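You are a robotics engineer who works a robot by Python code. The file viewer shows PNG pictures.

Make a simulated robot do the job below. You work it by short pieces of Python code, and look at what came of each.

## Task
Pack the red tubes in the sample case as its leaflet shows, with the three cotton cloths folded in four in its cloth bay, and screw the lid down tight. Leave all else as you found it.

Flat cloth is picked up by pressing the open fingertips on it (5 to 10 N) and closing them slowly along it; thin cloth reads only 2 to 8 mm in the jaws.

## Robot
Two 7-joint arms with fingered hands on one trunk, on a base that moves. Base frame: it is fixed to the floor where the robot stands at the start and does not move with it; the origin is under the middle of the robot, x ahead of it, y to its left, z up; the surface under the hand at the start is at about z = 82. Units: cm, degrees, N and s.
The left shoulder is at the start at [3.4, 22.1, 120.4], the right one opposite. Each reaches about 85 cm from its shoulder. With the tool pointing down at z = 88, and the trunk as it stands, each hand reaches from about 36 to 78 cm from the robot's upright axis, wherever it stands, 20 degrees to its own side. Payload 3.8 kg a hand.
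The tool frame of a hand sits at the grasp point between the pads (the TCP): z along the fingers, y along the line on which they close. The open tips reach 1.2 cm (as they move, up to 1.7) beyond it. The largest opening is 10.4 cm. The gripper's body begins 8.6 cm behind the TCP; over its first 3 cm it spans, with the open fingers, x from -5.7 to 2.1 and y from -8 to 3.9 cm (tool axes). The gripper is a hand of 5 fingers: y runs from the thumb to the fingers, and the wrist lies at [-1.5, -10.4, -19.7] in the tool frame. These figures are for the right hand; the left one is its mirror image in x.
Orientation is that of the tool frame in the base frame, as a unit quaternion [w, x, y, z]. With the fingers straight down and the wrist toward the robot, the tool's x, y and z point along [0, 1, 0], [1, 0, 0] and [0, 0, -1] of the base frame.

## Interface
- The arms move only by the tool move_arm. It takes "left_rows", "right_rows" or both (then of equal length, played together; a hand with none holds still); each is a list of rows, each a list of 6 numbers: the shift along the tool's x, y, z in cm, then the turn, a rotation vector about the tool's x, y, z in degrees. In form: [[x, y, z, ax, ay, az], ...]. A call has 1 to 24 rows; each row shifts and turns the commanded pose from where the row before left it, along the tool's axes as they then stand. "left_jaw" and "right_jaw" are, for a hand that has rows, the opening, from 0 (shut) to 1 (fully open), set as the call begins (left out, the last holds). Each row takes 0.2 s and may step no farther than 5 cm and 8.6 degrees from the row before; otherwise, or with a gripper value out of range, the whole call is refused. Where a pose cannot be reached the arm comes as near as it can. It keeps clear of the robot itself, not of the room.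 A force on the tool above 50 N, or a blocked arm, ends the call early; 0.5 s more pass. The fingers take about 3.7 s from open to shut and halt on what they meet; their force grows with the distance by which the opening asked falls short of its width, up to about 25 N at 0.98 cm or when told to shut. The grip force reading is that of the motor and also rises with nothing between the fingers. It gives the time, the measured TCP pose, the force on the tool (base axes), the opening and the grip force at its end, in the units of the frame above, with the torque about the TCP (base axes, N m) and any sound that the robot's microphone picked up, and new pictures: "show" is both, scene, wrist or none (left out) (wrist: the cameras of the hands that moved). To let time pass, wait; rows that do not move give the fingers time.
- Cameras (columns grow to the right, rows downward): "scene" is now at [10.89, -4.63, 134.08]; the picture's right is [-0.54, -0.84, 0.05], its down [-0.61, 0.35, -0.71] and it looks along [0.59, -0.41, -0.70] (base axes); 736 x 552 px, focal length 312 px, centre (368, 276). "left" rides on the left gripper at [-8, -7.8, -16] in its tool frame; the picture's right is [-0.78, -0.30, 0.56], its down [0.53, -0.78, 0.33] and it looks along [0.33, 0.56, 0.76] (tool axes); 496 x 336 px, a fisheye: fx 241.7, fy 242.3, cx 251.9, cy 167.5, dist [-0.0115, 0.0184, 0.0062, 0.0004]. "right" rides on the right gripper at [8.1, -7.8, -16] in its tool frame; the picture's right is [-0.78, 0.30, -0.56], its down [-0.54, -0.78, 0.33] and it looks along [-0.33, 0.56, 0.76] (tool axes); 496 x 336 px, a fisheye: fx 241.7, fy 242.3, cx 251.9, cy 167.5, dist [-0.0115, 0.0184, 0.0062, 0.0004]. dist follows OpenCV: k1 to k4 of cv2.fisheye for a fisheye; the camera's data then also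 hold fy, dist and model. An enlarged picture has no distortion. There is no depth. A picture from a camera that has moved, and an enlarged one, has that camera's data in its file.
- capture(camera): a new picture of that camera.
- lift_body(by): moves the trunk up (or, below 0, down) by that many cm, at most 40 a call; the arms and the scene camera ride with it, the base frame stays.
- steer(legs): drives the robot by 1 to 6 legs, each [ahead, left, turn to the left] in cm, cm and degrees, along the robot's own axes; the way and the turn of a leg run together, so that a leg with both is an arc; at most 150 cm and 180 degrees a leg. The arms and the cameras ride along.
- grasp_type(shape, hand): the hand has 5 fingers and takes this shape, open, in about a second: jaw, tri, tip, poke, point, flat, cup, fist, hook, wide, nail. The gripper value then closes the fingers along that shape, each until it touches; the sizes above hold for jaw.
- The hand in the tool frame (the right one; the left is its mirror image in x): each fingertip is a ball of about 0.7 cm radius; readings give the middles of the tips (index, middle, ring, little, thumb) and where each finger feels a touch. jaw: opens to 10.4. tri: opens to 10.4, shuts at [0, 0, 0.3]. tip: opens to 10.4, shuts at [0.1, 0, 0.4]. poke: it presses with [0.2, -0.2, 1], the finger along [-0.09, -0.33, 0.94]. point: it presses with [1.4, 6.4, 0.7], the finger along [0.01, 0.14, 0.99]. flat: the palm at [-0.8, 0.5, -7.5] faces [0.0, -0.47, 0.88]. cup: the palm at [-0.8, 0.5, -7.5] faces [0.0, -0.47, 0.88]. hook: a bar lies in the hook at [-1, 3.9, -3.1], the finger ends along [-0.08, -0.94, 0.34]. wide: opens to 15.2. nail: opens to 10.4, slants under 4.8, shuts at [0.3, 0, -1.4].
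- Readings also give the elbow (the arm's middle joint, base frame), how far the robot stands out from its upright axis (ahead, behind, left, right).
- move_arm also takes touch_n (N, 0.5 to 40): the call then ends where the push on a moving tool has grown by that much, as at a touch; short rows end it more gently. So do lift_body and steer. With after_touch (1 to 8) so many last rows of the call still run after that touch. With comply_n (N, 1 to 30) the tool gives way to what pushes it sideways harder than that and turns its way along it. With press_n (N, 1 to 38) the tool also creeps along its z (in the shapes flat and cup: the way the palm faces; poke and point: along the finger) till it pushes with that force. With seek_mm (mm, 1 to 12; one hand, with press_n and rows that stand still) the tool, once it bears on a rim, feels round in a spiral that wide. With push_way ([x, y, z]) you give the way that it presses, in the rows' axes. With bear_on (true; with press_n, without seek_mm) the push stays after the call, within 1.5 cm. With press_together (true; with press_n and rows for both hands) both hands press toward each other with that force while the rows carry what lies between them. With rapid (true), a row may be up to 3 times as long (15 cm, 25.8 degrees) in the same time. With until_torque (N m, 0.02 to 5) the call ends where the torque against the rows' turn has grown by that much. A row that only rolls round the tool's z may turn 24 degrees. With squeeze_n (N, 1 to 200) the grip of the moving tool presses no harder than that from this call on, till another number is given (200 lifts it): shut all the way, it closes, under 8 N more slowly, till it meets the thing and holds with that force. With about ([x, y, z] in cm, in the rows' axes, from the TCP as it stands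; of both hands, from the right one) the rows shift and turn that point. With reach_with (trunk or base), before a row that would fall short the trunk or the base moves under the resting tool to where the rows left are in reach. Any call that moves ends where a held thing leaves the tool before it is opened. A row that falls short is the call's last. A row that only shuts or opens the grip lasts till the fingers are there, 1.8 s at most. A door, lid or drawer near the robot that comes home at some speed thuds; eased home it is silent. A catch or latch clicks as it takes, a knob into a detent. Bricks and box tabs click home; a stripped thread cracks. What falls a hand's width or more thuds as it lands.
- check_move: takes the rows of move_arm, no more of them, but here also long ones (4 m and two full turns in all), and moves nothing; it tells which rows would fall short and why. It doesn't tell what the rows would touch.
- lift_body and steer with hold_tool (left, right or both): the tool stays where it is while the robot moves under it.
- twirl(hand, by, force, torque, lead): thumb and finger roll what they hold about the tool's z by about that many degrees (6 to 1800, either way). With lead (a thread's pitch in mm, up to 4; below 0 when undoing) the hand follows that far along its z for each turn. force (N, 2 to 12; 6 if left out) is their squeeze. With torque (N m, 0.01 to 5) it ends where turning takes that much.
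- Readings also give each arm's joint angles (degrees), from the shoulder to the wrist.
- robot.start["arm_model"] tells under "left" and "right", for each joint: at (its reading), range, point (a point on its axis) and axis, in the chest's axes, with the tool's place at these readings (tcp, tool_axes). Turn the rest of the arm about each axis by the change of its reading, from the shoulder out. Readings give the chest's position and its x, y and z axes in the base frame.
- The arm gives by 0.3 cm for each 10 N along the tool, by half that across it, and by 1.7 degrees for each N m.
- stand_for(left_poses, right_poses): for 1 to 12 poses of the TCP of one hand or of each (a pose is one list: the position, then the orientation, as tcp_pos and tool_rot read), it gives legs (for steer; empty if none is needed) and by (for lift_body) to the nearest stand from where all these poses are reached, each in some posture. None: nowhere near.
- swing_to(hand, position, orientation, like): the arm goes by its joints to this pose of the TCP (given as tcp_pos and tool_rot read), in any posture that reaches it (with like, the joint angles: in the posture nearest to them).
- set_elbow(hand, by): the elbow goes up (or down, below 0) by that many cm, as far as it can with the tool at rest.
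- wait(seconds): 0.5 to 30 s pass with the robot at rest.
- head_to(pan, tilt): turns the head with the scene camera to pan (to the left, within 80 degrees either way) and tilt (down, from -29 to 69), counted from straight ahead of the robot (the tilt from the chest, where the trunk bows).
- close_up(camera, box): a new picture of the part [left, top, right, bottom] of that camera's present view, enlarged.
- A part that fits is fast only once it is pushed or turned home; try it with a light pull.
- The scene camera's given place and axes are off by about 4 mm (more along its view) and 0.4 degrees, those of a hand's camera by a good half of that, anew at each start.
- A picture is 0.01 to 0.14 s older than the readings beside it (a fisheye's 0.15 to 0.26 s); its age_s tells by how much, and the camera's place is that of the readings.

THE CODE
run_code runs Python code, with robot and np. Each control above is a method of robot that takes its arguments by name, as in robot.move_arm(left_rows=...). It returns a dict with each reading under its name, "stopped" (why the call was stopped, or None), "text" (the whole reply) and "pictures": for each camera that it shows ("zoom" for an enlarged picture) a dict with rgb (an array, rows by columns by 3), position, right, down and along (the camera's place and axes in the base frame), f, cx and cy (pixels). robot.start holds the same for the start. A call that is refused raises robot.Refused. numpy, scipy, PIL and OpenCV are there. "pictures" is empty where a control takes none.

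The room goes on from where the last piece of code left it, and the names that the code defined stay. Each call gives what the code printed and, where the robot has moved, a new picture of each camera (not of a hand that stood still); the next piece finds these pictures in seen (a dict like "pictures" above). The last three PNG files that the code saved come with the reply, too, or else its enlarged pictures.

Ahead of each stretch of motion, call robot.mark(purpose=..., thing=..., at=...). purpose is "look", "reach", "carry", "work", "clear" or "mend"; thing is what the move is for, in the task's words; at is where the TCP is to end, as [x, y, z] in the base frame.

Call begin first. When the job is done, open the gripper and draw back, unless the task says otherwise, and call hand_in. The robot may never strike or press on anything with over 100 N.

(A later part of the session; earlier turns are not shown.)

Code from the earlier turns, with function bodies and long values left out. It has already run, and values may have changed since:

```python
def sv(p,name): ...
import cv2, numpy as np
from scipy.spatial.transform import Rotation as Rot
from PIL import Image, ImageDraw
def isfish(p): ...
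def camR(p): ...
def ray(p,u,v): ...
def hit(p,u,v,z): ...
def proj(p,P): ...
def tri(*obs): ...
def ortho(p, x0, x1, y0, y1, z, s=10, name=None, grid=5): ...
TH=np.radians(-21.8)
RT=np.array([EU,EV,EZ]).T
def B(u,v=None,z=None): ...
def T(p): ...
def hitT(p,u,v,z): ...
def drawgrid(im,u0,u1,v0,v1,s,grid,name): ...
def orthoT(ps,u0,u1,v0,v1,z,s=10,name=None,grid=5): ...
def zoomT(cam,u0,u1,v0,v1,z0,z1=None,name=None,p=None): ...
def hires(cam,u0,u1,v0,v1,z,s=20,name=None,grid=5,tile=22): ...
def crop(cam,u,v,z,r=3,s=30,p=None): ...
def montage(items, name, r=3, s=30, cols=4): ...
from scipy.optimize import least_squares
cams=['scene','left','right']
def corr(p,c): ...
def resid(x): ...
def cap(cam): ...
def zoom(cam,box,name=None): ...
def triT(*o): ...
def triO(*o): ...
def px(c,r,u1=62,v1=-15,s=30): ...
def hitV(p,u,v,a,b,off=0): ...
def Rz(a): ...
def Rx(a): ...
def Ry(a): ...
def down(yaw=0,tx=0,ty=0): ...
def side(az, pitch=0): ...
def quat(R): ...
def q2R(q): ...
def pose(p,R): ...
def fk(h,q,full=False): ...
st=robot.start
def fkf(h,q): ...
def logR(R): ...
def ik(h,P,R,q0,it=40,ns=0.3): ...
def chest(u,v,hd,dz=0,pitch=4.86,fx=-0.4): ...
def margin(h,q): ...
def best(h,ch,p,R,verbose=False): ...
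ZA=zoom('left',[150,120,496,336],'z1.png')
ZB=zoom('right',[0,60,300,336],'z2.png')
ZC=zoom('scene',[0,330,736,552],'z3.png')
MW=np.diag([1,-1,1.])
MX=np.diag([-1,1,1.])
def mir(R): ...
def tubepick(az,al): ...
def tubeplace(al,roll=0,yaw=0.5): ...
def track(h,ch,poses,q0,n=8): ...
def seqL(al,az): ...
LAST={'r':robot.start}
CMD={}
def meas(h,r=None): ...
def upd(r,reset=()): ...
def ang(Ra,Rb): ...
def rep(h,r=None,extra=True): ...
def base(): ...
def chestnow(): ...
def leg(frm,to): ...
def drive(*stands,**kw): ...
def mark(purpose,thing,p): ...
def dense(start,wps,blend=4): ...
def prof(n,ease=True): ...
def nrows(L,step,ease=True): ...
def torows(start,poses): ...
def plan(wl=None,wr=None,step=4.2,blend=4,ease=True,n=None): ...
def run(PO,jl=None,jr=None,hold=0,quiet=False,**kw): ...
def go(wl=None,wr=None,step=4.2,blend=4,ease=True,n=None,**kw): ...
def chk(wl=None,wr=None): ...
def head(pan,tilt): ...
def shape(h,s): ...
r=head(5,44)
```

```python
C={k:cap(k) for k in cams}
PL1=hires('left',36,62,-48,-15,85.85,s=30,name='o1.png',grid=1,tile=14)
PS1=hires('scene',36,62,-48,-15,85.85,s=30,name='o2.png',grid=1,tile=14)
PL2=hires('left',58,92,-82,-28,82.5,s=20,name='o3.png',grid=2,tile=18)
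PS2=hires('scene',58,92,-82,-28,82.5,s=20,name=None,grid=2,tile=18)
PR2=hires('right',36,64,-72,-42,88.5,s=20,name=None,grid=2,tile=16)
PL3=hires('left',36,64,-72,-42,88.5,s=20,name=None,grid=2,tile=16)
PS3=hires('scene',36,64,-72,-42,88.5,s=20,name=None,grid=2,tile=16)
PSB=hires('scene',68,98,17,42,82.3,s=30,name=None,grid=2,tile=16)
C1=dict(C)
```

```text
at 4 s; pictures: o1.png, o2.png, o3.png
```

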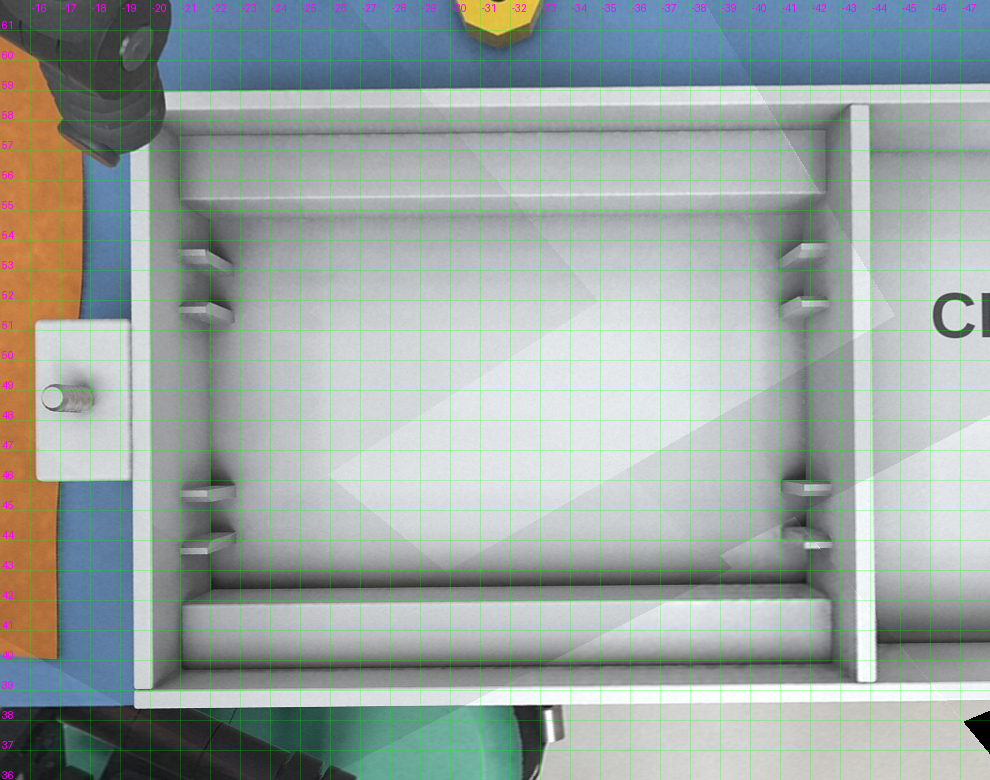

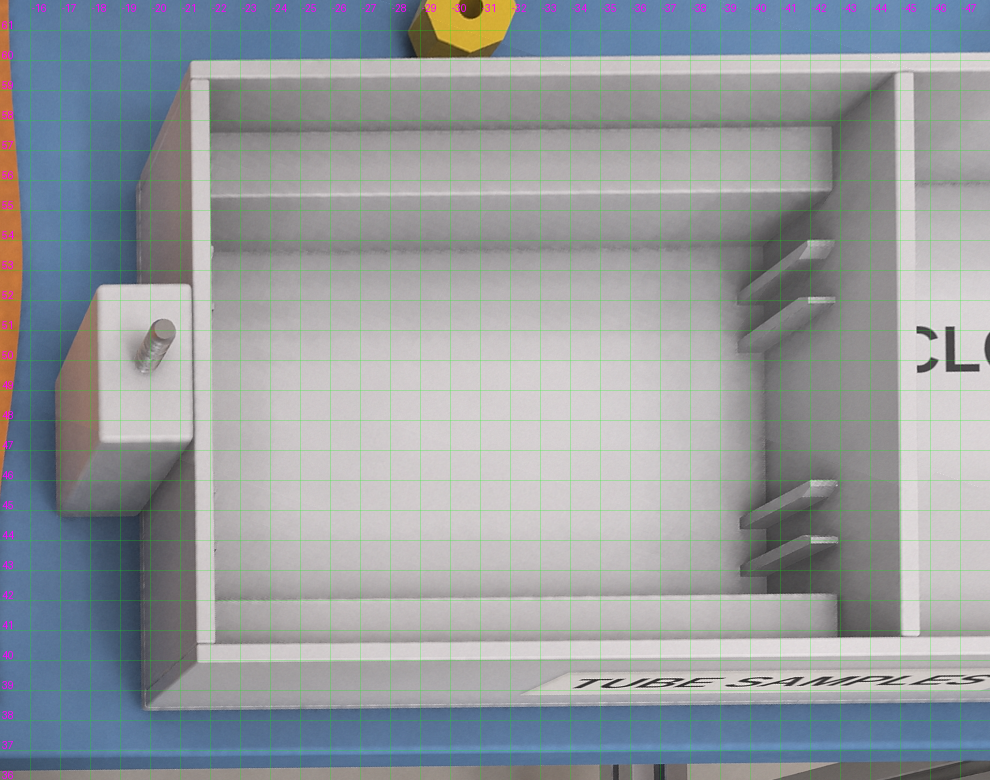

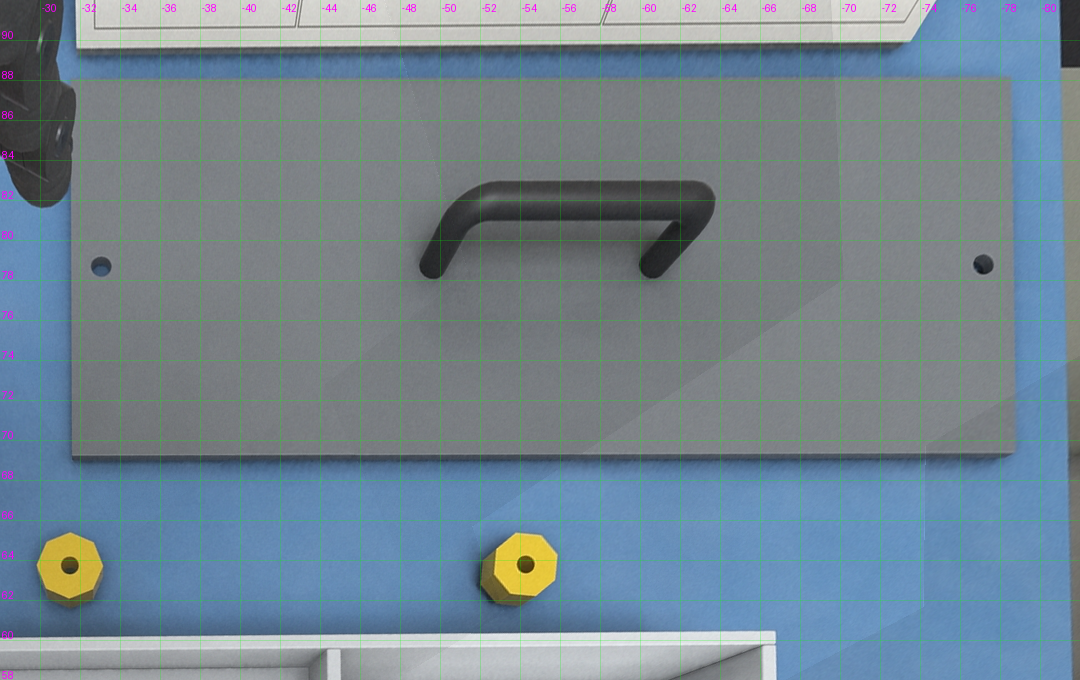

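```python
chk(wl=[([74.6,0.4,92],down(2.2)),([74.6,0.4,84.4],None),([74.6,0.4,95],None),([52.7,-31.85,95],down(.5)),([52.7,-31.85,84.8],None)])
mark('reach','comb (tube holder)',[74.6,0.3,84.4])
shape('left','tri')
r=go(wl=[([72,-4,97],down(-2)),([74.6,0.3,89.5],down(2.2))],jl=0.42)
print(r['left_fingertips'])
```

```text
every row is in reach
left fingertips at the last pose, as now bent (base frame): [[42.3, -51.8, 84.5], [43.0, -50.3, 84.4], [43.7, -48.8, 84.8], [44.0, -47.2, 86.7], [31.6, -47.0, 84.6]]
left tri [[-0.87, 5.76, 0.22], [0.95, 5.91, 0.39], [2.48, -0.73, -5.18], [3.71, -0.92, -5.55], [0.03, -5.87, 0.22]] 10.2
left t 8.4 p [74.65  0.24 89.51] dcmd [ 0.05 -0.06  0.01] 0.19 F [ 0.22 -0.56  0.1 ] gap 4.38 gf 0.0 stop None
   q [ 66.  61. -75. 110.  37. -77.  81.] elb [ 52.  32. 113.]
[[-0.92, 2.89, 0.42], [0.88, 2.98, 0.42], [2.42, -0.76, -5.62], [3.62, -0.79, -6.12], [-0.03, -2.94, 0.34]]
at 8 s; pictures: scene, left
```

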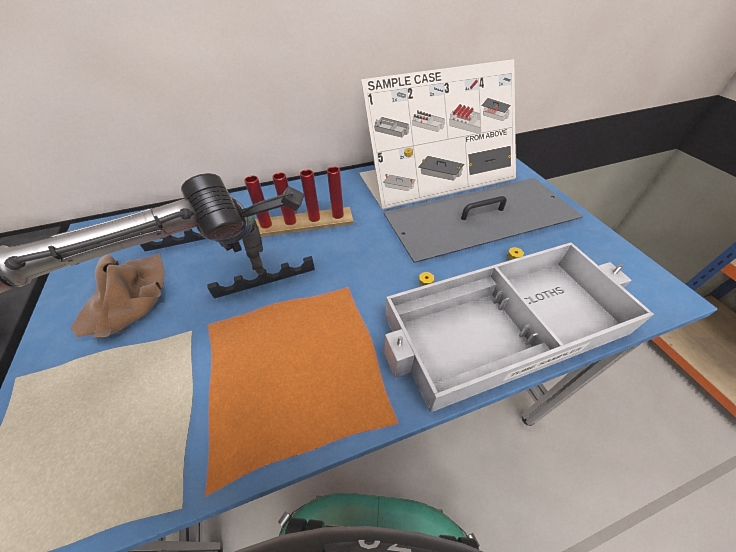

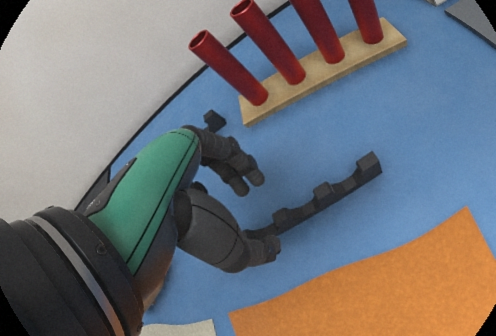

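```python
def tips(h):
    p,R=meas(h); return p+np.array(LAST['r'][h+'_fingertips'])@R.T
def overlay(q,pts,name,rad=None,lines=()):
    I=Image.fromarray(q['rgb']); d=ImageDraw.Draw(I)
    for P in pts:
        x,y=proj(q,B(P)); rr=3 if rad is None else rad*q['f']/max(1e-3,(B(P)-q['position'])@camR(q)[:,2])
        d.ellipse([x-rr,y-rr,x+rr,y+rr],outline=(0,255,0))
    for L in lines:
        d.line([tuple(proj(q,B(P))) for P in L],fill=(255,0,255))
    I.save(name)
q=zoom('left',[200,120,320,290]); overlay(q,tips('left')[[0,1,4]],'z1.png',0.7)
hires('left',71,79,-13,13,85.37,s=40,name='o1.png',grid=1,tile=9)
hires('scene',71,79,-13,13,85.37,s=40,name='o2.png',grid=1,tile=14);
```

```text
at 8 s; pictures: z1.png, o1.png, o2.png
```

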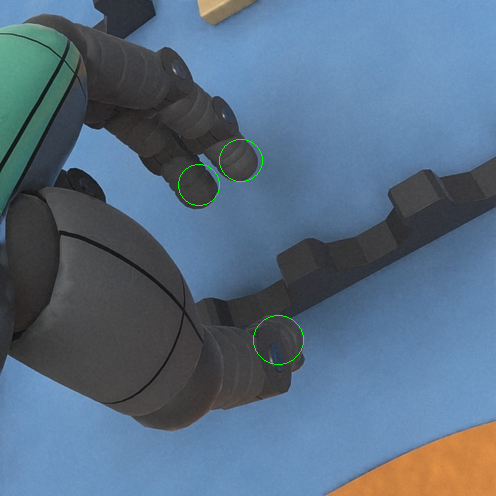

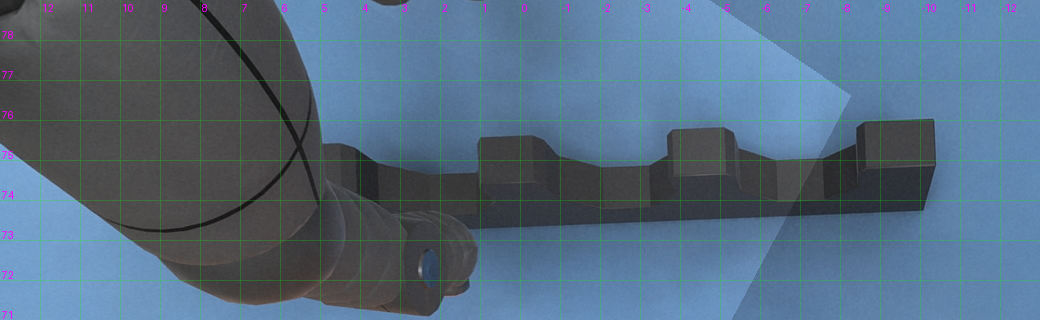

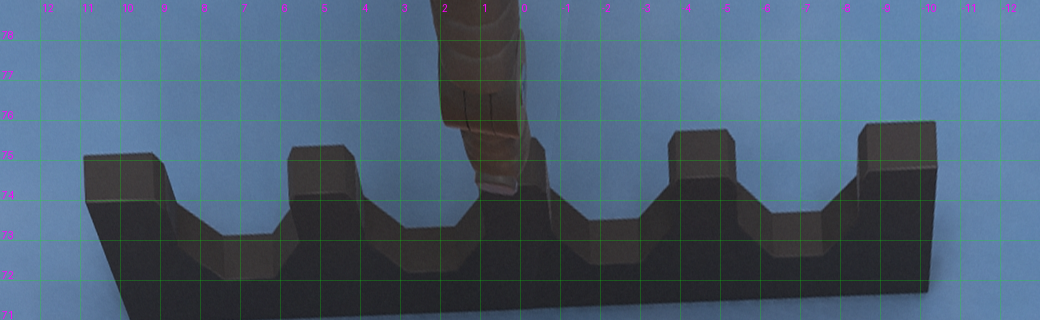

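```python
def toolhit(h,q,u,v,axis,val):
    p,R=meas(h); o=R.T@(T(q['position'])-p); d=R.T@T(ray(q,u,v)); return o+d*(val-o[axis])/d[axis]
for n,uv,x in [('DIP',(222,110),-1.6),('PIP',(176,67),-1.7),('thumb disc',(277,358),-0.9),('thumb corner',(289,392),-0.8),('thumb c2',(228,410),-0.8),('thumb tip end',(304,362),-0.3),('thumb big',(160,430),-0.5)]:
    print(n,toolhit('left',q,*uv,0,x))
p,R=meas('left'); qs=zoomT('scene',66,82,-8,10,87,100); overlay(qs,tips('left')[[0,1,4]],'z1.png',0.7)
# side view of the hand in its y-z plane from the hand camera
def sideview(h,q,x0,name,s=50,y=(-8,7),z=(-9,3)):
    p,R=meas(h); Y=np.arange(y[0],y[1],1/s); Z=np.arange(z[0],z[1],1/s)
    P=np.stack([np.full((len(Z),len(Y)),x0),np.repeat(Y[None],len(Z),0),np.repeat(Z[:,None],len(Y),1)],-1)
    uv=proj(q,B(p+P@R.T)).astype(np.float32); im=cv2.remap(q['rgb'],uv[...,0],uv[...,1],cv2.INTER_CUBIC)
    I=Image.fromarray(im); d=ImageDraw.Draw(I,'RGBA')
    for a in range(y[0],y[1]): d.line([((a-y[0])*s,0),((a-y[0])*s,len(Z))],fill=(0,255,0,70)); d.text(((a-y[0])*s+2,2),str(a),fill=(255,0,255,255))
    for a in range(z[0],z[1]): d.line([(0,(a-z[0])*s),(len(Y),(a-z[0])*s)],fill=(0,255,0,70)); d.text((2,(a-z[0])*s),str(a),fill=(255,0,255,255))
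    I.save(name)
q2=zoom('left',[150,110,310,300]); sideview('left',q2,-1.0,'z2.png')
```

```text
DIP [-1.6   3.86 -1.13]
PIP [-1.7   4.39 -3.42]
thumb disc [-0.9  -3.97 -1.88]
thumb corner [-0.8  -4.76 -1.68]
thumb c2 [-0.8  -5.18 -4.57]
thumb tip end [-0.3  -3.66  0.86]
thumb big [-0.5  -5.41 -6.48]
at 8 s; pictures: z1.png, z2.png
```

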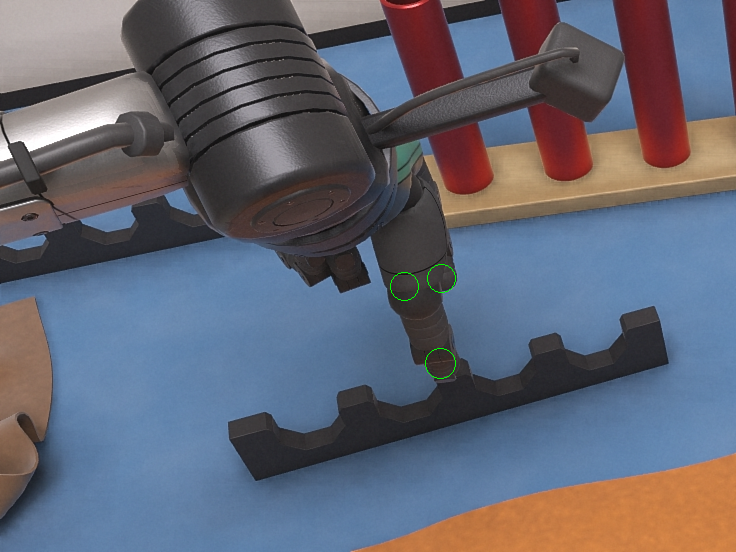

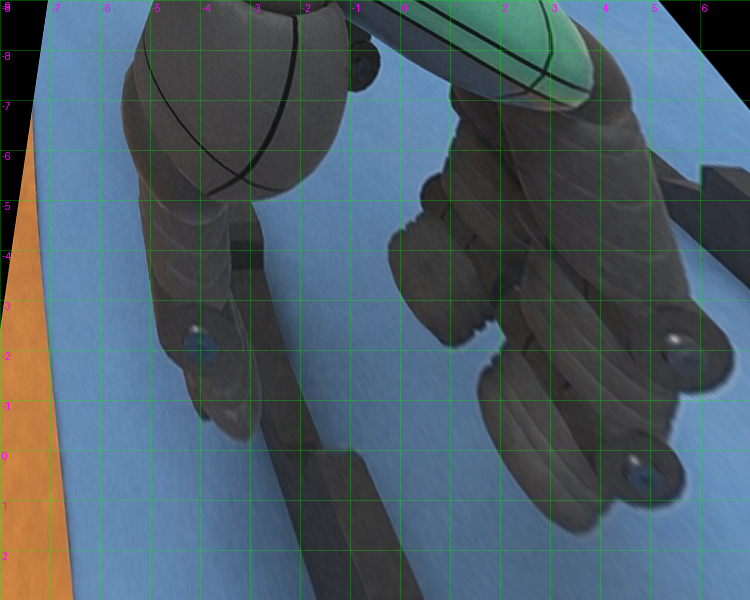

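```python
def grip(h,j,hold=1,**kw):
    return run({h:[CMD[h]]*hold},**({'jl':j} if h=='left' else {'jr':j}),**kw)
def touchinfo(r): print([ (k,r[k]) for k in r if 'touch' in k or 'sound' in k or 'feel' in k])
r=go(wl=[([74.97,0.3,85.0],down(2.2))],jl=0.28,step=2.5)
r=grip('left',0,squeeze_n=14); print(r['text'])
```

```text
left t 9.7 p [74.97  0.15 85.35] dcmd [-0.   -0.15  0.35] 0.37 F [-0.63 -0.04  6.  ] gap 2.98 gf 0.0 stop None
   q [ 62.  58. -76. 106.  32. -73.  83.] elb [ 52.  31. 111.]
left t 11.6 p [75.01  0.22 85.02] dcmd [ 0.04 -0.08  0.02] 0.19 F [ 0.39 -0.17  0.4 ] gap 0.0 gf 11.4 stop None
   q [ 62.  58. -76. 106.  32. -73.  82.] elb [ 52.  31. 111.]
time_s: 11.6
left_tcp_pos: [69.73, -27.65, 85.02]
left_tool_rot: [-0.001, 0.818, 0.576, -0.001]
left_force: [0.3, -0.3, 0.4]
left_mean force: [-0.29, -0.14, 2.96]
left_moment: [0.06, 0.06, 0.01]
left_finger_gap: 0.0
left_finger_force: 11.4
left_shape: tri
left_fingertips: [[-0.87, 0.25, 0.47], [0.93, 0.26, 0.3], [2.42, -0.76, -5.62], [3.54, -0.74, -6.17], [-0.06, -0.58, 0.1]]
left_joint angles: [61.8, 58.4, -76.3, 106.1, 32.5, -72.6, 82.5]
left_elbow: [59.49, 9.6, 111.2]
right_tcp_pos: [4.68, -67.96, 98.58]
right_tool_rot: [-0.004, 0.928, 0.372, -0.002]
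right_force: [0.1, -0.1, 0.0]
right_mean force: [0.11, 0.04, 0.05]
right_moment: [0.01, 0.01, 0.01]
right_finger_gap: 10.38
right_finger_force: 0.1
right_shape: jaw
right_fingertips: [[0.58, 5.8, 0.28], [-1.07, 5.85, 0.41], [-2.83, 5.88, -0.02], [-4.35, 5.67, -1.9], [-0.05, -5.94, 0.2]]
right_joint angles: [15.4, 136.9, -47.8, 122.2, -30.1, 10.2, 149.6]
right_elbow: [-16.29, -40.3, 140.1]
left joints allow a turn about the tool's z of: [210.0, -120.0]
trunk travel left (down, up): [-27.9, 17.8]
robot x, y, heading: [13.78, -8.53, -46.1]
stands out: [57.0, 34.0, 53.0, 54.0]
chest position: [13.48, -8.31, 120.62]
chest axes: [[0.6936, -0.7153, -0.0855], [0.7179, 0.6961, 0.0], [0.0595, -0.0614, 0.9963]]
head pan, tilt: [5.0, 44.0]
at 12 s; pictures: scene, left
```

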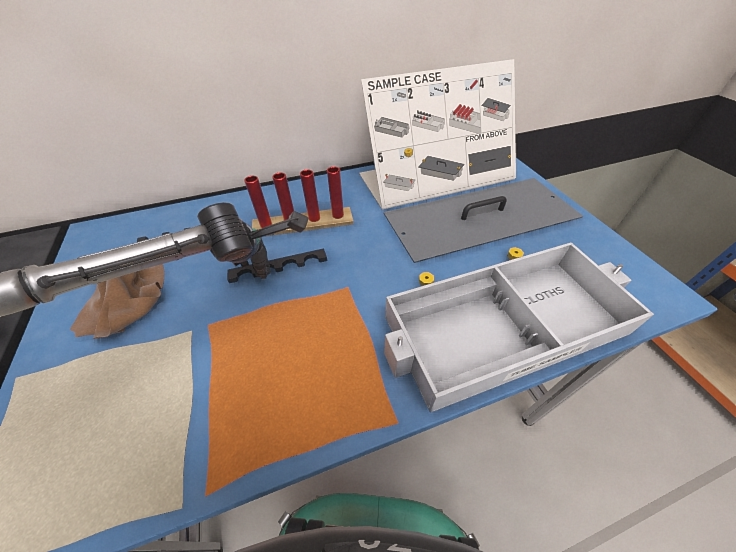

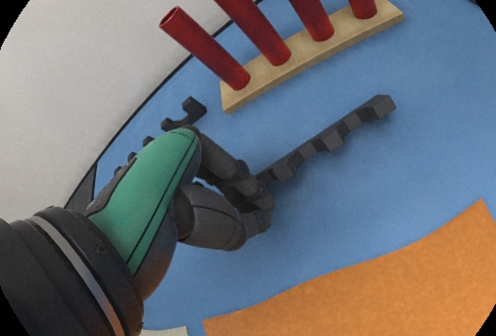

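```python
q=zoom('left',[200,80,410,260]); overlay(q,tips('left')[[0,1,4]],'z1.png',0.7)
qs=zoomT('scene',70,84,-16,12,82,88); overlay(qs,tips('left')[[0,1,4]],'z2.png',0.7)
hires('left',70,86,-18,12,83.2,s=36,name='o1.png',grid=1,tile=10);
```

```text
at 12 s; pictures: z1.png, z2.png, o1.png
```

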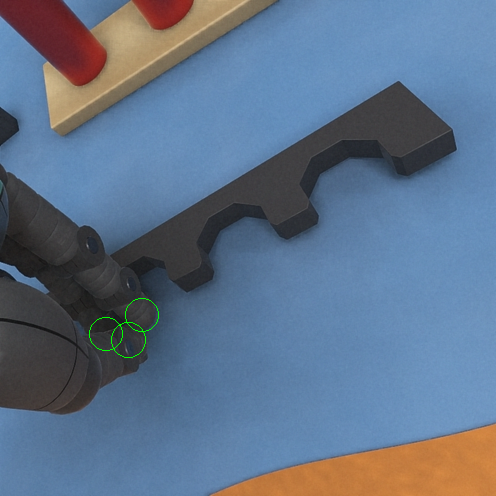

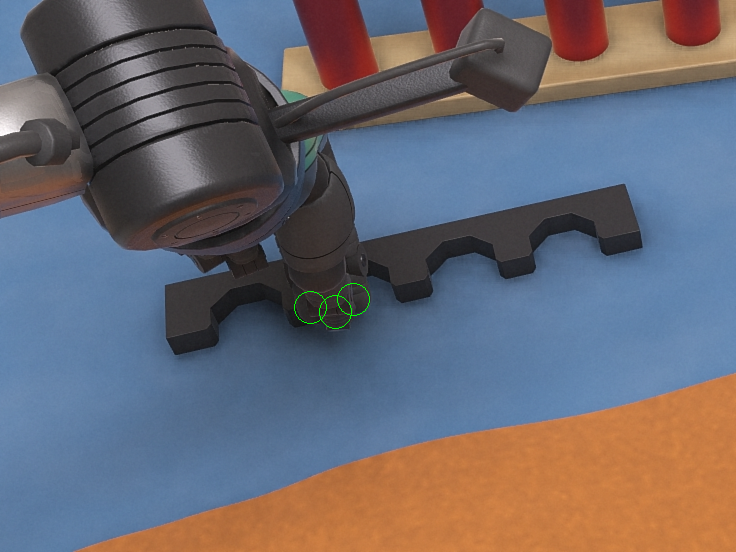

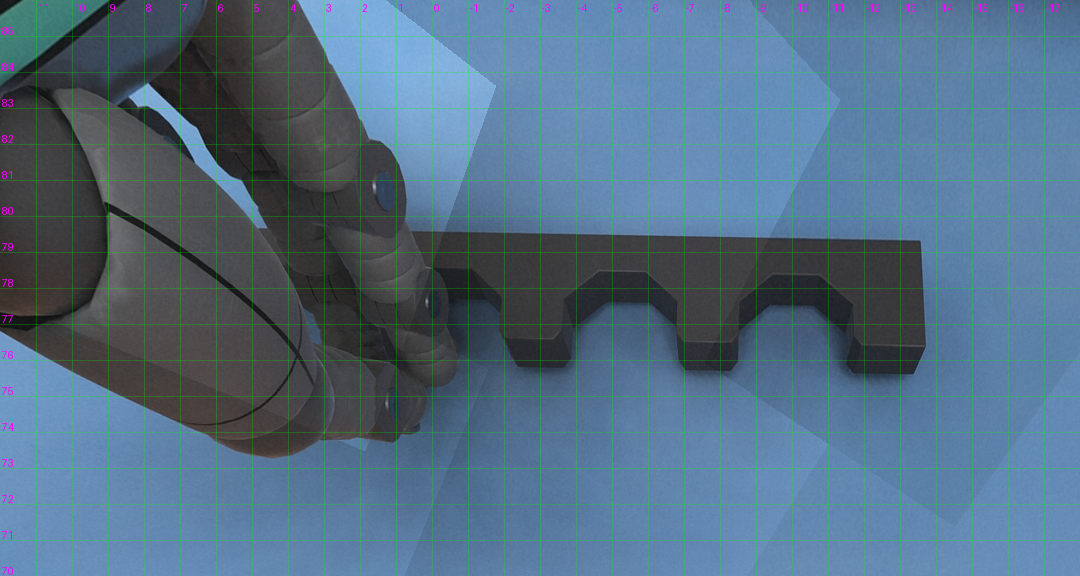

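```python
for a,b in [((399,81),(626,184)),((453,127),(640,231)),((456,149),(642,248)),((406,176),(606,256)),((284,240),(504,279)),((187,292),(400,303))]:
    print(triT((q,*a),(qs,*b)))
print(hitT(qs,165,286,83.2),hitT(qs,170,338,83.2),hitT(qs,175,355,82))
print(tips('left'))
print([l for l in r['text'].split('\n') if 'sound' in l or 'touch' in l])
```

```text
(array([ 79.02, -13.57,  83.78]), array([0.17, 0.17]))
(array([ 76.33, -13.68,  83.37]), array([0.04, 0.04]))
(array([ 75.91, -13.55,  82.64]), array([0.01, 0.01]))
(array([ 75.91, -11.81,  82.69]), array([0.04, 0.04]))
(array([75.9, -7. , 82.9]), array([0.09, 0.09]))
(array([75.91, -2.37, 83.  ]), array([0.03, 0.03]))
[80.31  7.53 83.2 ] [77.01  7.47 83.2 ] [77.1   7.65 82.  ]
[[75.29 -0.64 84.55]
 [75.24  1.16 84.72]
 [74.18  2.62 90.64]
 [74.16  3.74 91.19]
 [74.43  0.14 84.92]]
[]
at 12 s; pictures: none, as the robot has not moved
```

```python
hires('scene',72,84,-16,10,83.2,s=40,name='o1.png',grid=1,tile=13)
hires('left',72,84,-16,10,83.2,s=40,name='o2.png',grid=1,tile=7)
zoomT('scene',73,82,-15,-5,82,85,name='z1.png');
```

```text
at 12 s; pictures: o1.png, o2.png, z1.png
```

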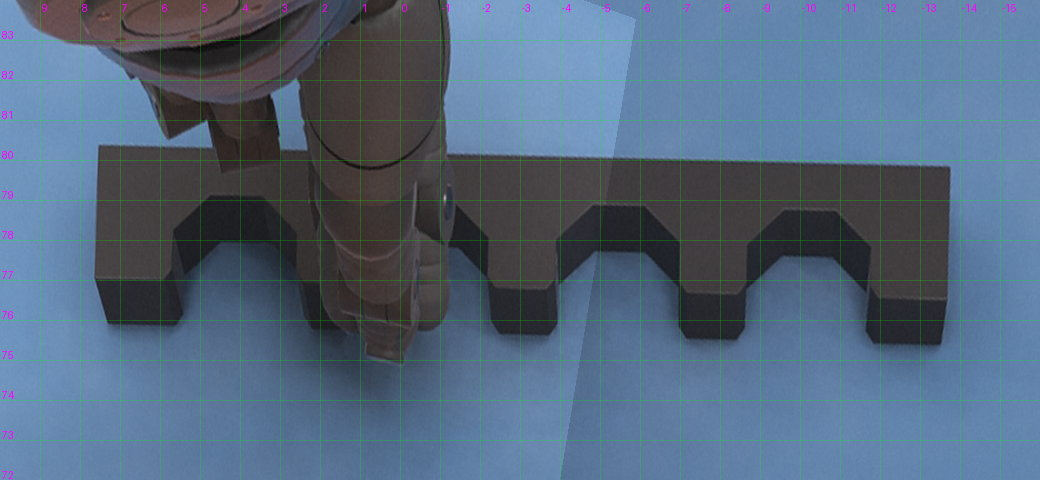

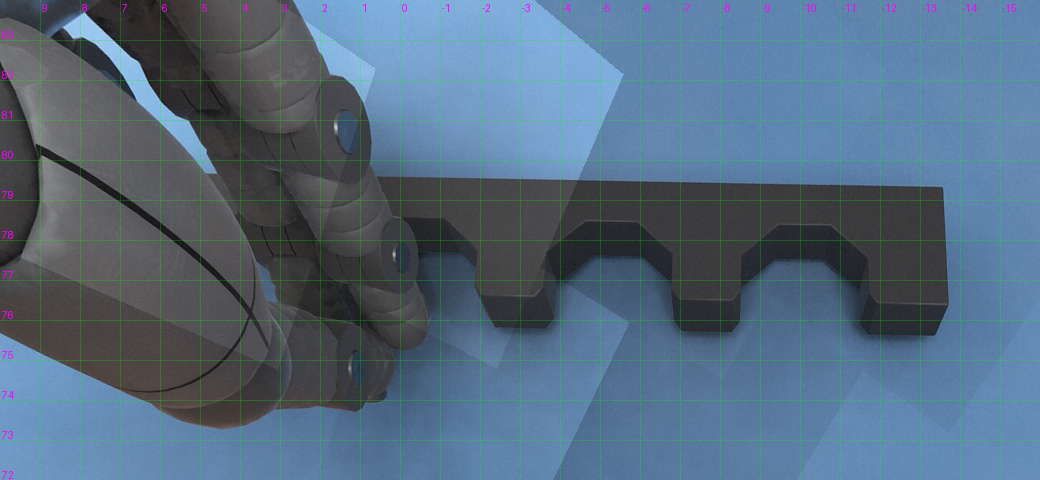

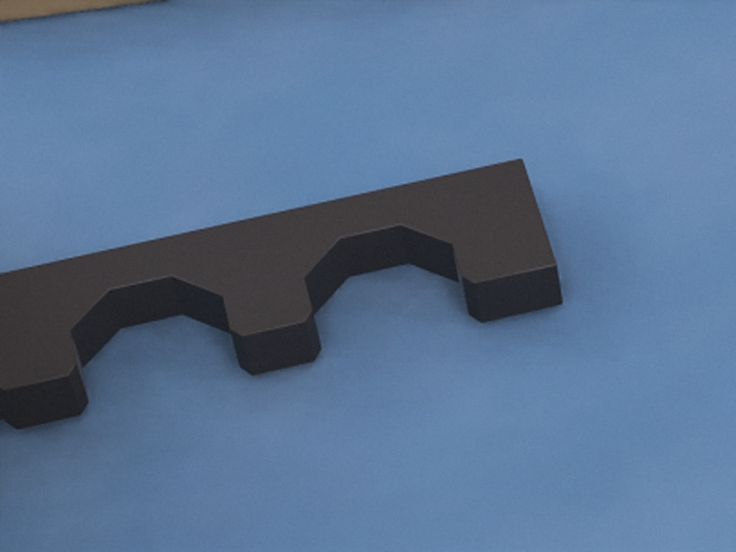

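```python
LOG=[]
_upd=upd
def upd(r,reset=()):
    LOG.append({k:v for k,v in r.items() if k!='pictures'}); return _upd(r,reset)
sq=[([75,0,91],down(2.2)),([74,-2.9,88],tubeplace(45,0,-1.3)),([77.1,-2.9,83.2],tubeplace(45,0,-1.3)),([77.1,-2.9,89],tubeplace(0,0,-1.3)),([77.1,-2.9,85],tubeplace(-45,0,-1.3)),([70,-10,96],tubeplace(-45,0,0)),([44.7,-31.85,93],tubeplace(-45,0,0.5)),([44.7,-31.85,85.3],tubeplace(-45,0,0.5))]
chk(wl=sq)
for o in track('left',chestnow(),sq,LAST['r']['left_joint angles']): print(round(o[0]),round(o[1],1),round(o[2]),o[3].round(),o[4].round(),o[5].round())
```

```text
left hand would fall short: row 5, 6 (row 5: the arm is stretched; short by 1.6 cm and 18.0 degrees; another posture of the arm reaches the last pose; with reach_with the robot looks for a place from which the rows are in reach)
left fingertips at the last pose, as now bent (base frame): [[28.8, -46.0, 85.6], [30.0, -46.5, 84.4], [35.4, -47.7, 87.6], [36.6, -48.0, 87.3], [29.7, -45.8, 85.1]]
33 0.0 111 [ 65.  60. -71. 111.  38. -79.  79.] [ 52.  31. 113.] [ 65.   1. 111.]
26 0.0 113 [ 63.  72. -85. 115.  23. -26.  -2.] [ 49.  36. 114.] [ 61.   8. 103.]
30 0.0 111 [ 53.  65. -77. 103.  23. -20.  -8.] [ 49.  34. 111.] [64.  8. 98.]
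42 0.0 113 [ 70.  54. -72.  76. 107. -60. -56.] [ 54.  28. 113.] [ 79.   8. 109.]
0 10.0 111 [  75.   15.  -54.    2.  101. -107.  -70.] [ 56.   9. 112.] [ 86.   7. 101.]
0 88.2 114 [ 166.  -23.  -77.    2.   59. -115. -150.] [ 30.  -0. 145.] [ 35. -15. 174.]
0 88.5 138 [ 170.  -23.  -62.    2.   74. -115. -113.] [ 27.   1. 146.] [ 31. -13. 175.]
0 95.5 145 [ 170.  -23.  -72.    2.   64. -115. -119.] [ 28.   1. 145.] [ 31. -13. 175.]
at 12 s; pictures: scene
```

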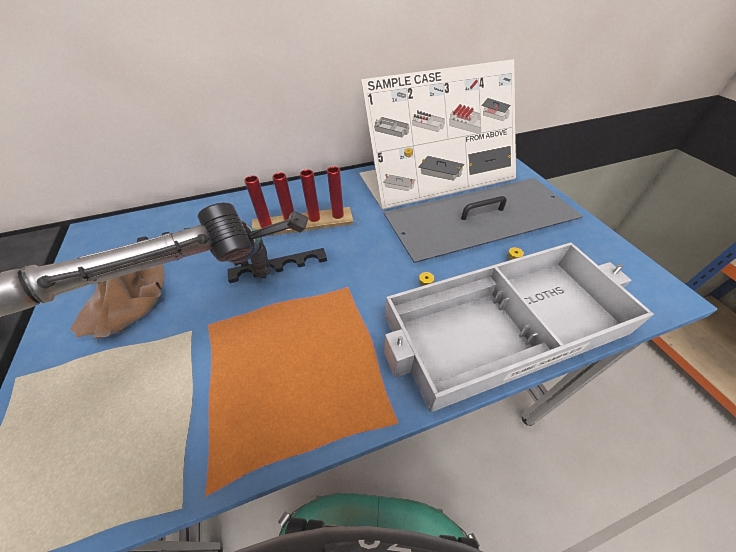

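```python
sq=[([75,0,91],down(2.2)),([74,-2.9,88],tubeplace(45,0,-1.3)),([77.1,-2.9,83.2],tubeplace(45,0,-1.3)),([75,-2.9,92],tubeplace(35,0,-1.3)),([55,-15,98],tubeplace(-10,0,0)),([44.7,-31.85,93],tubeplace(-45,0,0.5)),([44.7,-31.85,85.3],tubeplace(-45,0,0.5))]
chk(wl=sq)
for o in track('left',chestnow(),sq,LAST['r']['left_joint angles']): print(round(o[0]),round(o[1],1),round(o[2]),o[3].round(),o[4].round(),o[5].round())
sq=sq[:4]+[([55,0,90],tubeplace(-20,0,0)),([50,0,85],tubeplace(-45,0,0))]
chk(wl=sq)
for o in track('left',chestnow(),sq,LAST['r']['left_joint angles']): print(round(o[0]),round(o[1],1),round(o[2]),o[3].round(),o[4].round(),o[5].round())
```

```text
every row is in reach
left fingertips at the last pose, as now bent (base frame): [[28.8, -46.0, 85.7], [30.0, -46.5, 84.4], [35.4, -47.7, 87.6], [36.6, -48.0, 87.3], [29.7, -45.8, 85.2]]
33 0.0 111 [ 65.  60. -71. 111.  38. -79.  79.] [ 52.  31. 113.] [ 65.   1. 111.]
26 0.0 113 [ 63.  72. -85. 115.  23. -26.  -2.] [ 49.  36. 114.] [ 61.   8. 103.]
30 0.0 111 [ 53.  65. -77. 103.  23. -20.  -8.] [ 49.  34. 111.] [64.  8. 98.]
31 0.0 112 [ 64.  71. -74. 113.  60. -33. -29.] [ 49.  36. 115.] [ 65.   8. 109.]
26 0.0 113 [ 69.  51. -67. 116.  90. -63.  -4.] [ 54.  28. 113.] [ 60.  -5. 117.]
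31 0.0 104 [ 59.  15. -66.  82. 100. -63.  -2.] [ 52.  11. 104.] [ 60. -21. 106.]
34 0.0 101 [ 50.  11. -63.  73.  95. -63. -12.] [ 49.  10. 101.] [ 60. -21.  98.]
every row is in reach
left fingertips at the last pose, as now bent (base frame): [[45.5, -18.4, 85.4], [46.8, -18.9, 84.2], [52.2, -20.1, 87.3], [53.3, -20.5, 87.0], [46.5, -18.2, 84.9]]
33 0.0 111 [ 65.  60. -71. 111.  38. -79.  79.] [ 52.  31. 113.] [ 65.   1. 111.]
26 0.0 113 [ 63.  72. -85. 115.  23. -26.  -2.] [ 49.  36. 114.] [ 61.   8. 103.]
30 0.0 111 [ 53.  65. -77. 103.  23. -20.  -8.] [ 49.  34. 111.] [64.  8. 98.]
31 0.0 112 [ 64.  71. -74. 113.  60. -33. -29.] [ 49.  36. 115.] [ 65.   8. 109.]
27 0.0 115 [ 54.  77. -68. 117. 112. -56. -34.] [ 47.  38. 115.] [ 63.  10. 108.]
28 0.0 109 [ 36.  65. -58. 103. 122. -68. -37.] [ 47.  36. 109.] [65. 10. 98.]
at 12 s; pictures: scene
```

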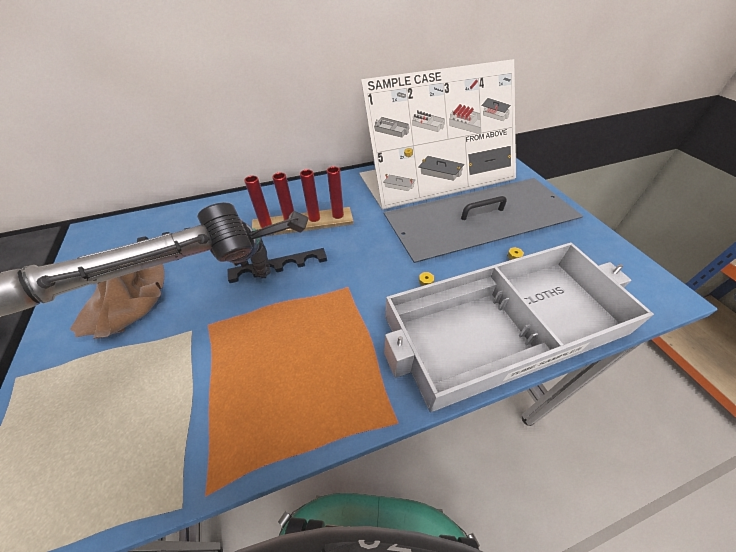

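```python
mark('mend','tipped comb (tube holder)',[77.1,-2.9,83.2])
r=go(wl=[([74.5,0,89.5],down(2.2))],step=3.5)
shape('left','tip')
Rp=tubeplace(45,0,-1.3)
r=go(wl=[([73,-2.5,90],tubeplace(30,0,10)),([74.8,-2.9,86.2],Rp)],jl=0.33)
print(r['left_fingertips'])
hires('scene',72,84,-16,10,83.2,s=40,name='o1.png',grid=1,tile=13)
hires('left',72,84,-16,10,83.2,s=40,name='o2.png',grid=1,tile=7)
q=zoom('left',[190,100,330,270]); overlay(q,tips('left')[[0,4]],'z1.png',0.7)
```

```text
left t 12.9 p [74.58 -0.04 89.56] dcmd [ 0.08 -0.04  0.06] 0.19 F [ 0.56 -0.32 -0.1 ] gap 0.0 gf 2.8 stop None
   q [ 65.  60. -73. 110.  36. -78.  80.] elb [ 52.  31. 112.]
left tip [[-0.2, 5.83, 0.36], [1.03, -0.48, -4.41], [2.48, -0.71, -5.61], [3.72, -0.67, -6.4], [-0.06, -5.74, 0.23]] 9.38
left t 17.6 p [74.88 -3.02 86.19] dcmd [ 0.08 -0.12 -0.01] 0.3 F [ 0.39 -0.17 -0.1 ] gap 3.4 gf 0.0 stop None
   q [ 63.  69. -87. 112.  20. -24.   0.] elb [ 49.  35. 114.]
[[-0.04, 2.42, 0.4], [0.9, -0.44, -4.71], [2.61, -0.65, -5.51], [3.62, -0.83, -6.17], [-0.04, -2.47, 0.34]]
at 18 s; pictures: scene, left, o1.png, o2.png, z1.png
```

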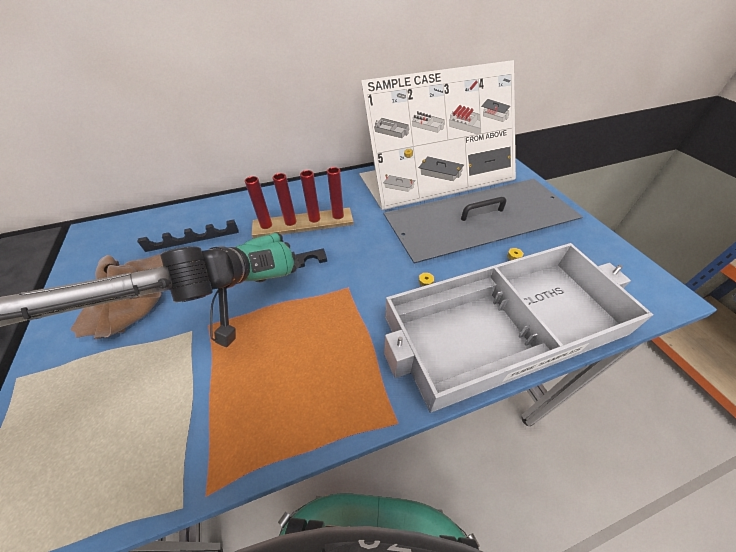

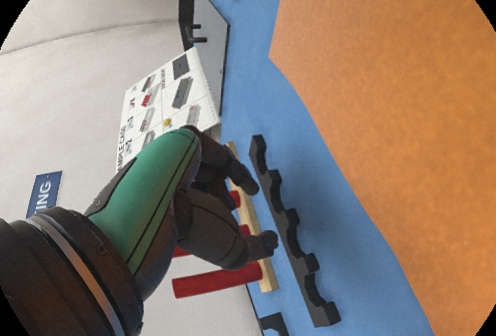

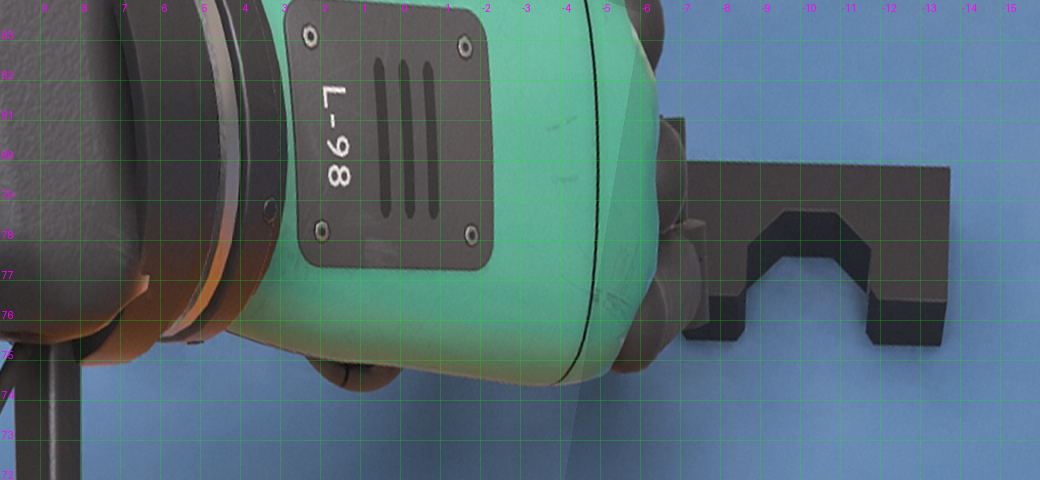

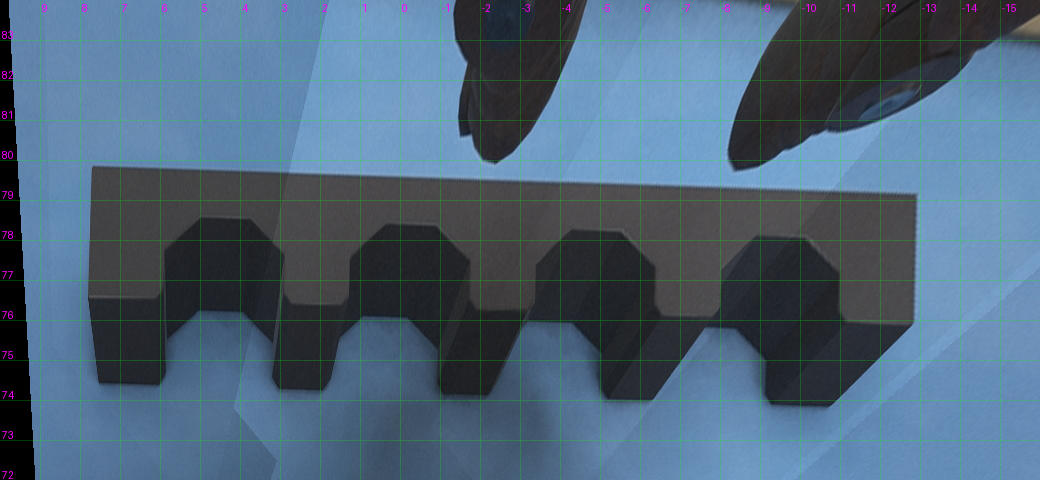

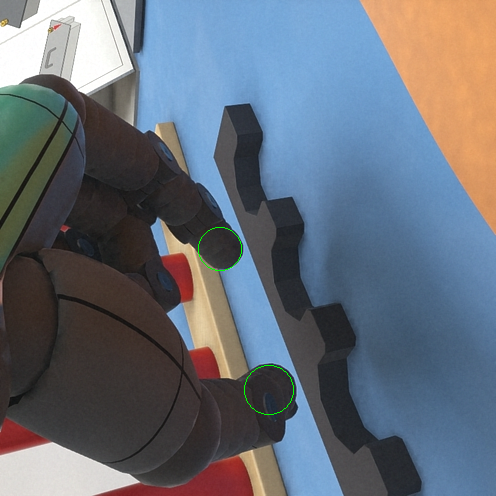

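```python
def fitpose(obs,x0,R0=np.eye(3),free=(0,1,2,3,4,5),prior=None):
    # obs: (cam,u,v,model point). pose: shift + rotvec (table axes, deg) before R0
    x0=np.r_[x0,0,0,0].astype(float) if len(x0)==3 else np.array(x0,float); free=list(free)
    O=[(T(p['position']),T(ray(p,u,v)),np.array(m,float)) for p,u,v,m in obs]
    def f(y):
        x=x0.copy(); x[free]=y; R=Rot.from_rotvec(np.radians(x[3:])).as_matrix()@R0
        out=[np.cross(d,x[:3]+R@m-o) for o,d,m in O]
        if prior is not None: out.append((x-x0)*np.array(prior))
        return np.concatenate(out)
    s=least_squares(f,x0[free]); x=x0.copy(); x[free]=s.x
    return x,Rot.from_rotvec(np.radians(x[3:])).as_matrix()@R0,np.abs(s.fun).max()
def oob(p,c,r,u1,v1,s,z,m): return (p,*proj(p,B(u1-r/s,v1-c/s,z)),m)
CLn=cap('left'); Lc=21.25/2
ob=[oob(CLn,c,r_,84,10,40,83.2,m) for c,r_,m in [(92,167,(2.7,Lc,0.6)),(917,195,(2.7,-Lc,0.6)),(89,298,(-.62,Lc,0.6)),(913,325,(-.62,-Lc,0.6)),(99,383,(-.62,Lc,-.6)),(833,406,(-.62,-Lc,-.6))]]
print(fitpose(ob,[77,-2.9,82.6],free=(0,1,2,5))[::2]); print(fitpose(ob,[77,-2.9,82.6])[::2])
```

```text
(array([77.38, -2.78, 82.36,  0.  ,  0.  , -1.82]), np.float64(0.036431788734233805))
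(array([77.33, -2.8 , 82.39,  0.21,  0.33, -1.42]), np.float64(0.03153183282453487))
at 18 s; pictures: none, as the robot has not moved
```

```python
Rp=tubeplace(45,0,-1.6)
r=go(wl=[([76.7,-2.72,84.6],Rp),([77.02,-2.72,82.8],Rp)],step=1.5,blend=1,touch_n=2.5)
print(r['left_fingertips'],r['left_moment'])
q=zoom('left',[215,150,315,270]); overlay(q,tips('left')[[0,4]],'z1.png',0.7)
```

```text
TEXT: ["left joints allow a turn about the tool's z of: [220.0, -190.0]", "stopped in row 5 (left hand): the force on the tool changed by as much as was asked; the commanded pose now lies on the row's line, as far along as the tool got"]
left t 20.1 p [77.04 -2.79 82.95] dcmd [0. 0. 0.] 0.0 F [ 0.24 -0.33  0.6 ] gap 3.4 gf 0.1 stop stopped in row 5 (left hand): the force on the tool changed by as much as was asked; the commanded pose now lies on the row's line, as far along as the tool got
   q [ 60.  65. -86. 103.  18. -19.   0.] elb [ 50.  34. 112.]
[[-0.04, 2.4, 0.38], [0.9, -0.44, -4.71], [2.61, -0.65, -5.51], [3.62, -0.83, -6.17], [-0.04, -2.47, 0.34]] [0.06, 0.03, 0.0]
at 20 s; pictures: scene, left, z1.png
```

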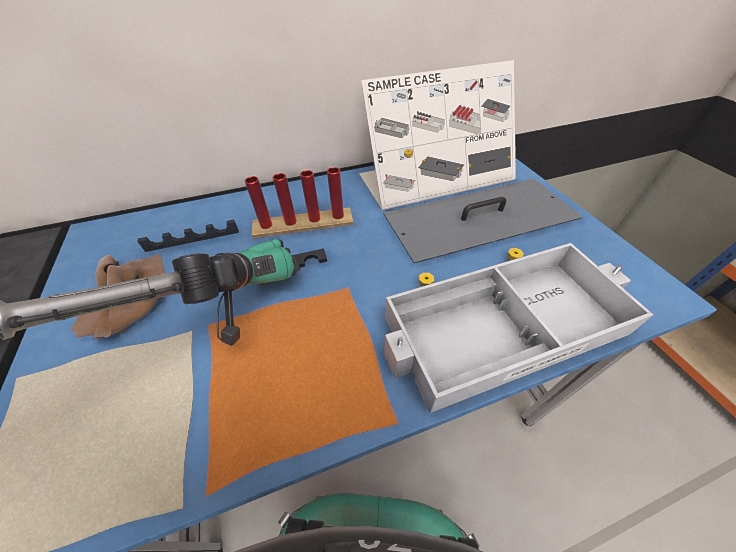

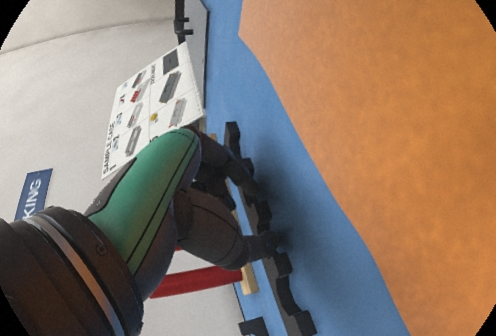

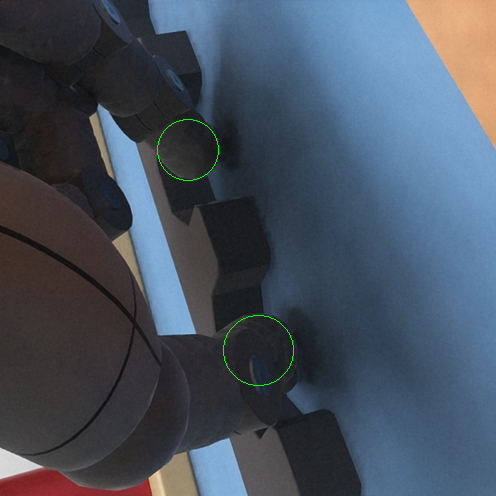

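```python
r=grip('left',0,squeeze_n=7.5); print(r['left_fingertips'],r['left_moment']); touchinfo(r)
q=zoom('left',[215,150,315,270]); overlay(q,tips('left')[[0,4]],'z1.png',0.7)
```

```text
left t 22.2 p [77.06 -2.82 82.99] dcmd [ 0.02 -0.02  0.04] 0.16 F [ 0.56 -0.32  1.4 ] gap 1.35 gf 3.6 stop None
   q [ 60.  65. -86. 103.  18. -19.   0.] elb [ 50.  34. 112.]
[[-0.06, 1.12, 0.41], [0.93, -0.37, -5.42], [2.57, -0.65, -6.05], [3.69, -0.59, -6.73], [0.07, -1.65, 0.27]] [0.07, 0.02, 0.03]
[('left_touch', [[-0.25, 0.79, 0.59], None, None, None, [0.0, -1.11, 0.35]])]
at 22 s; pictures: scene, left, z1.png
```

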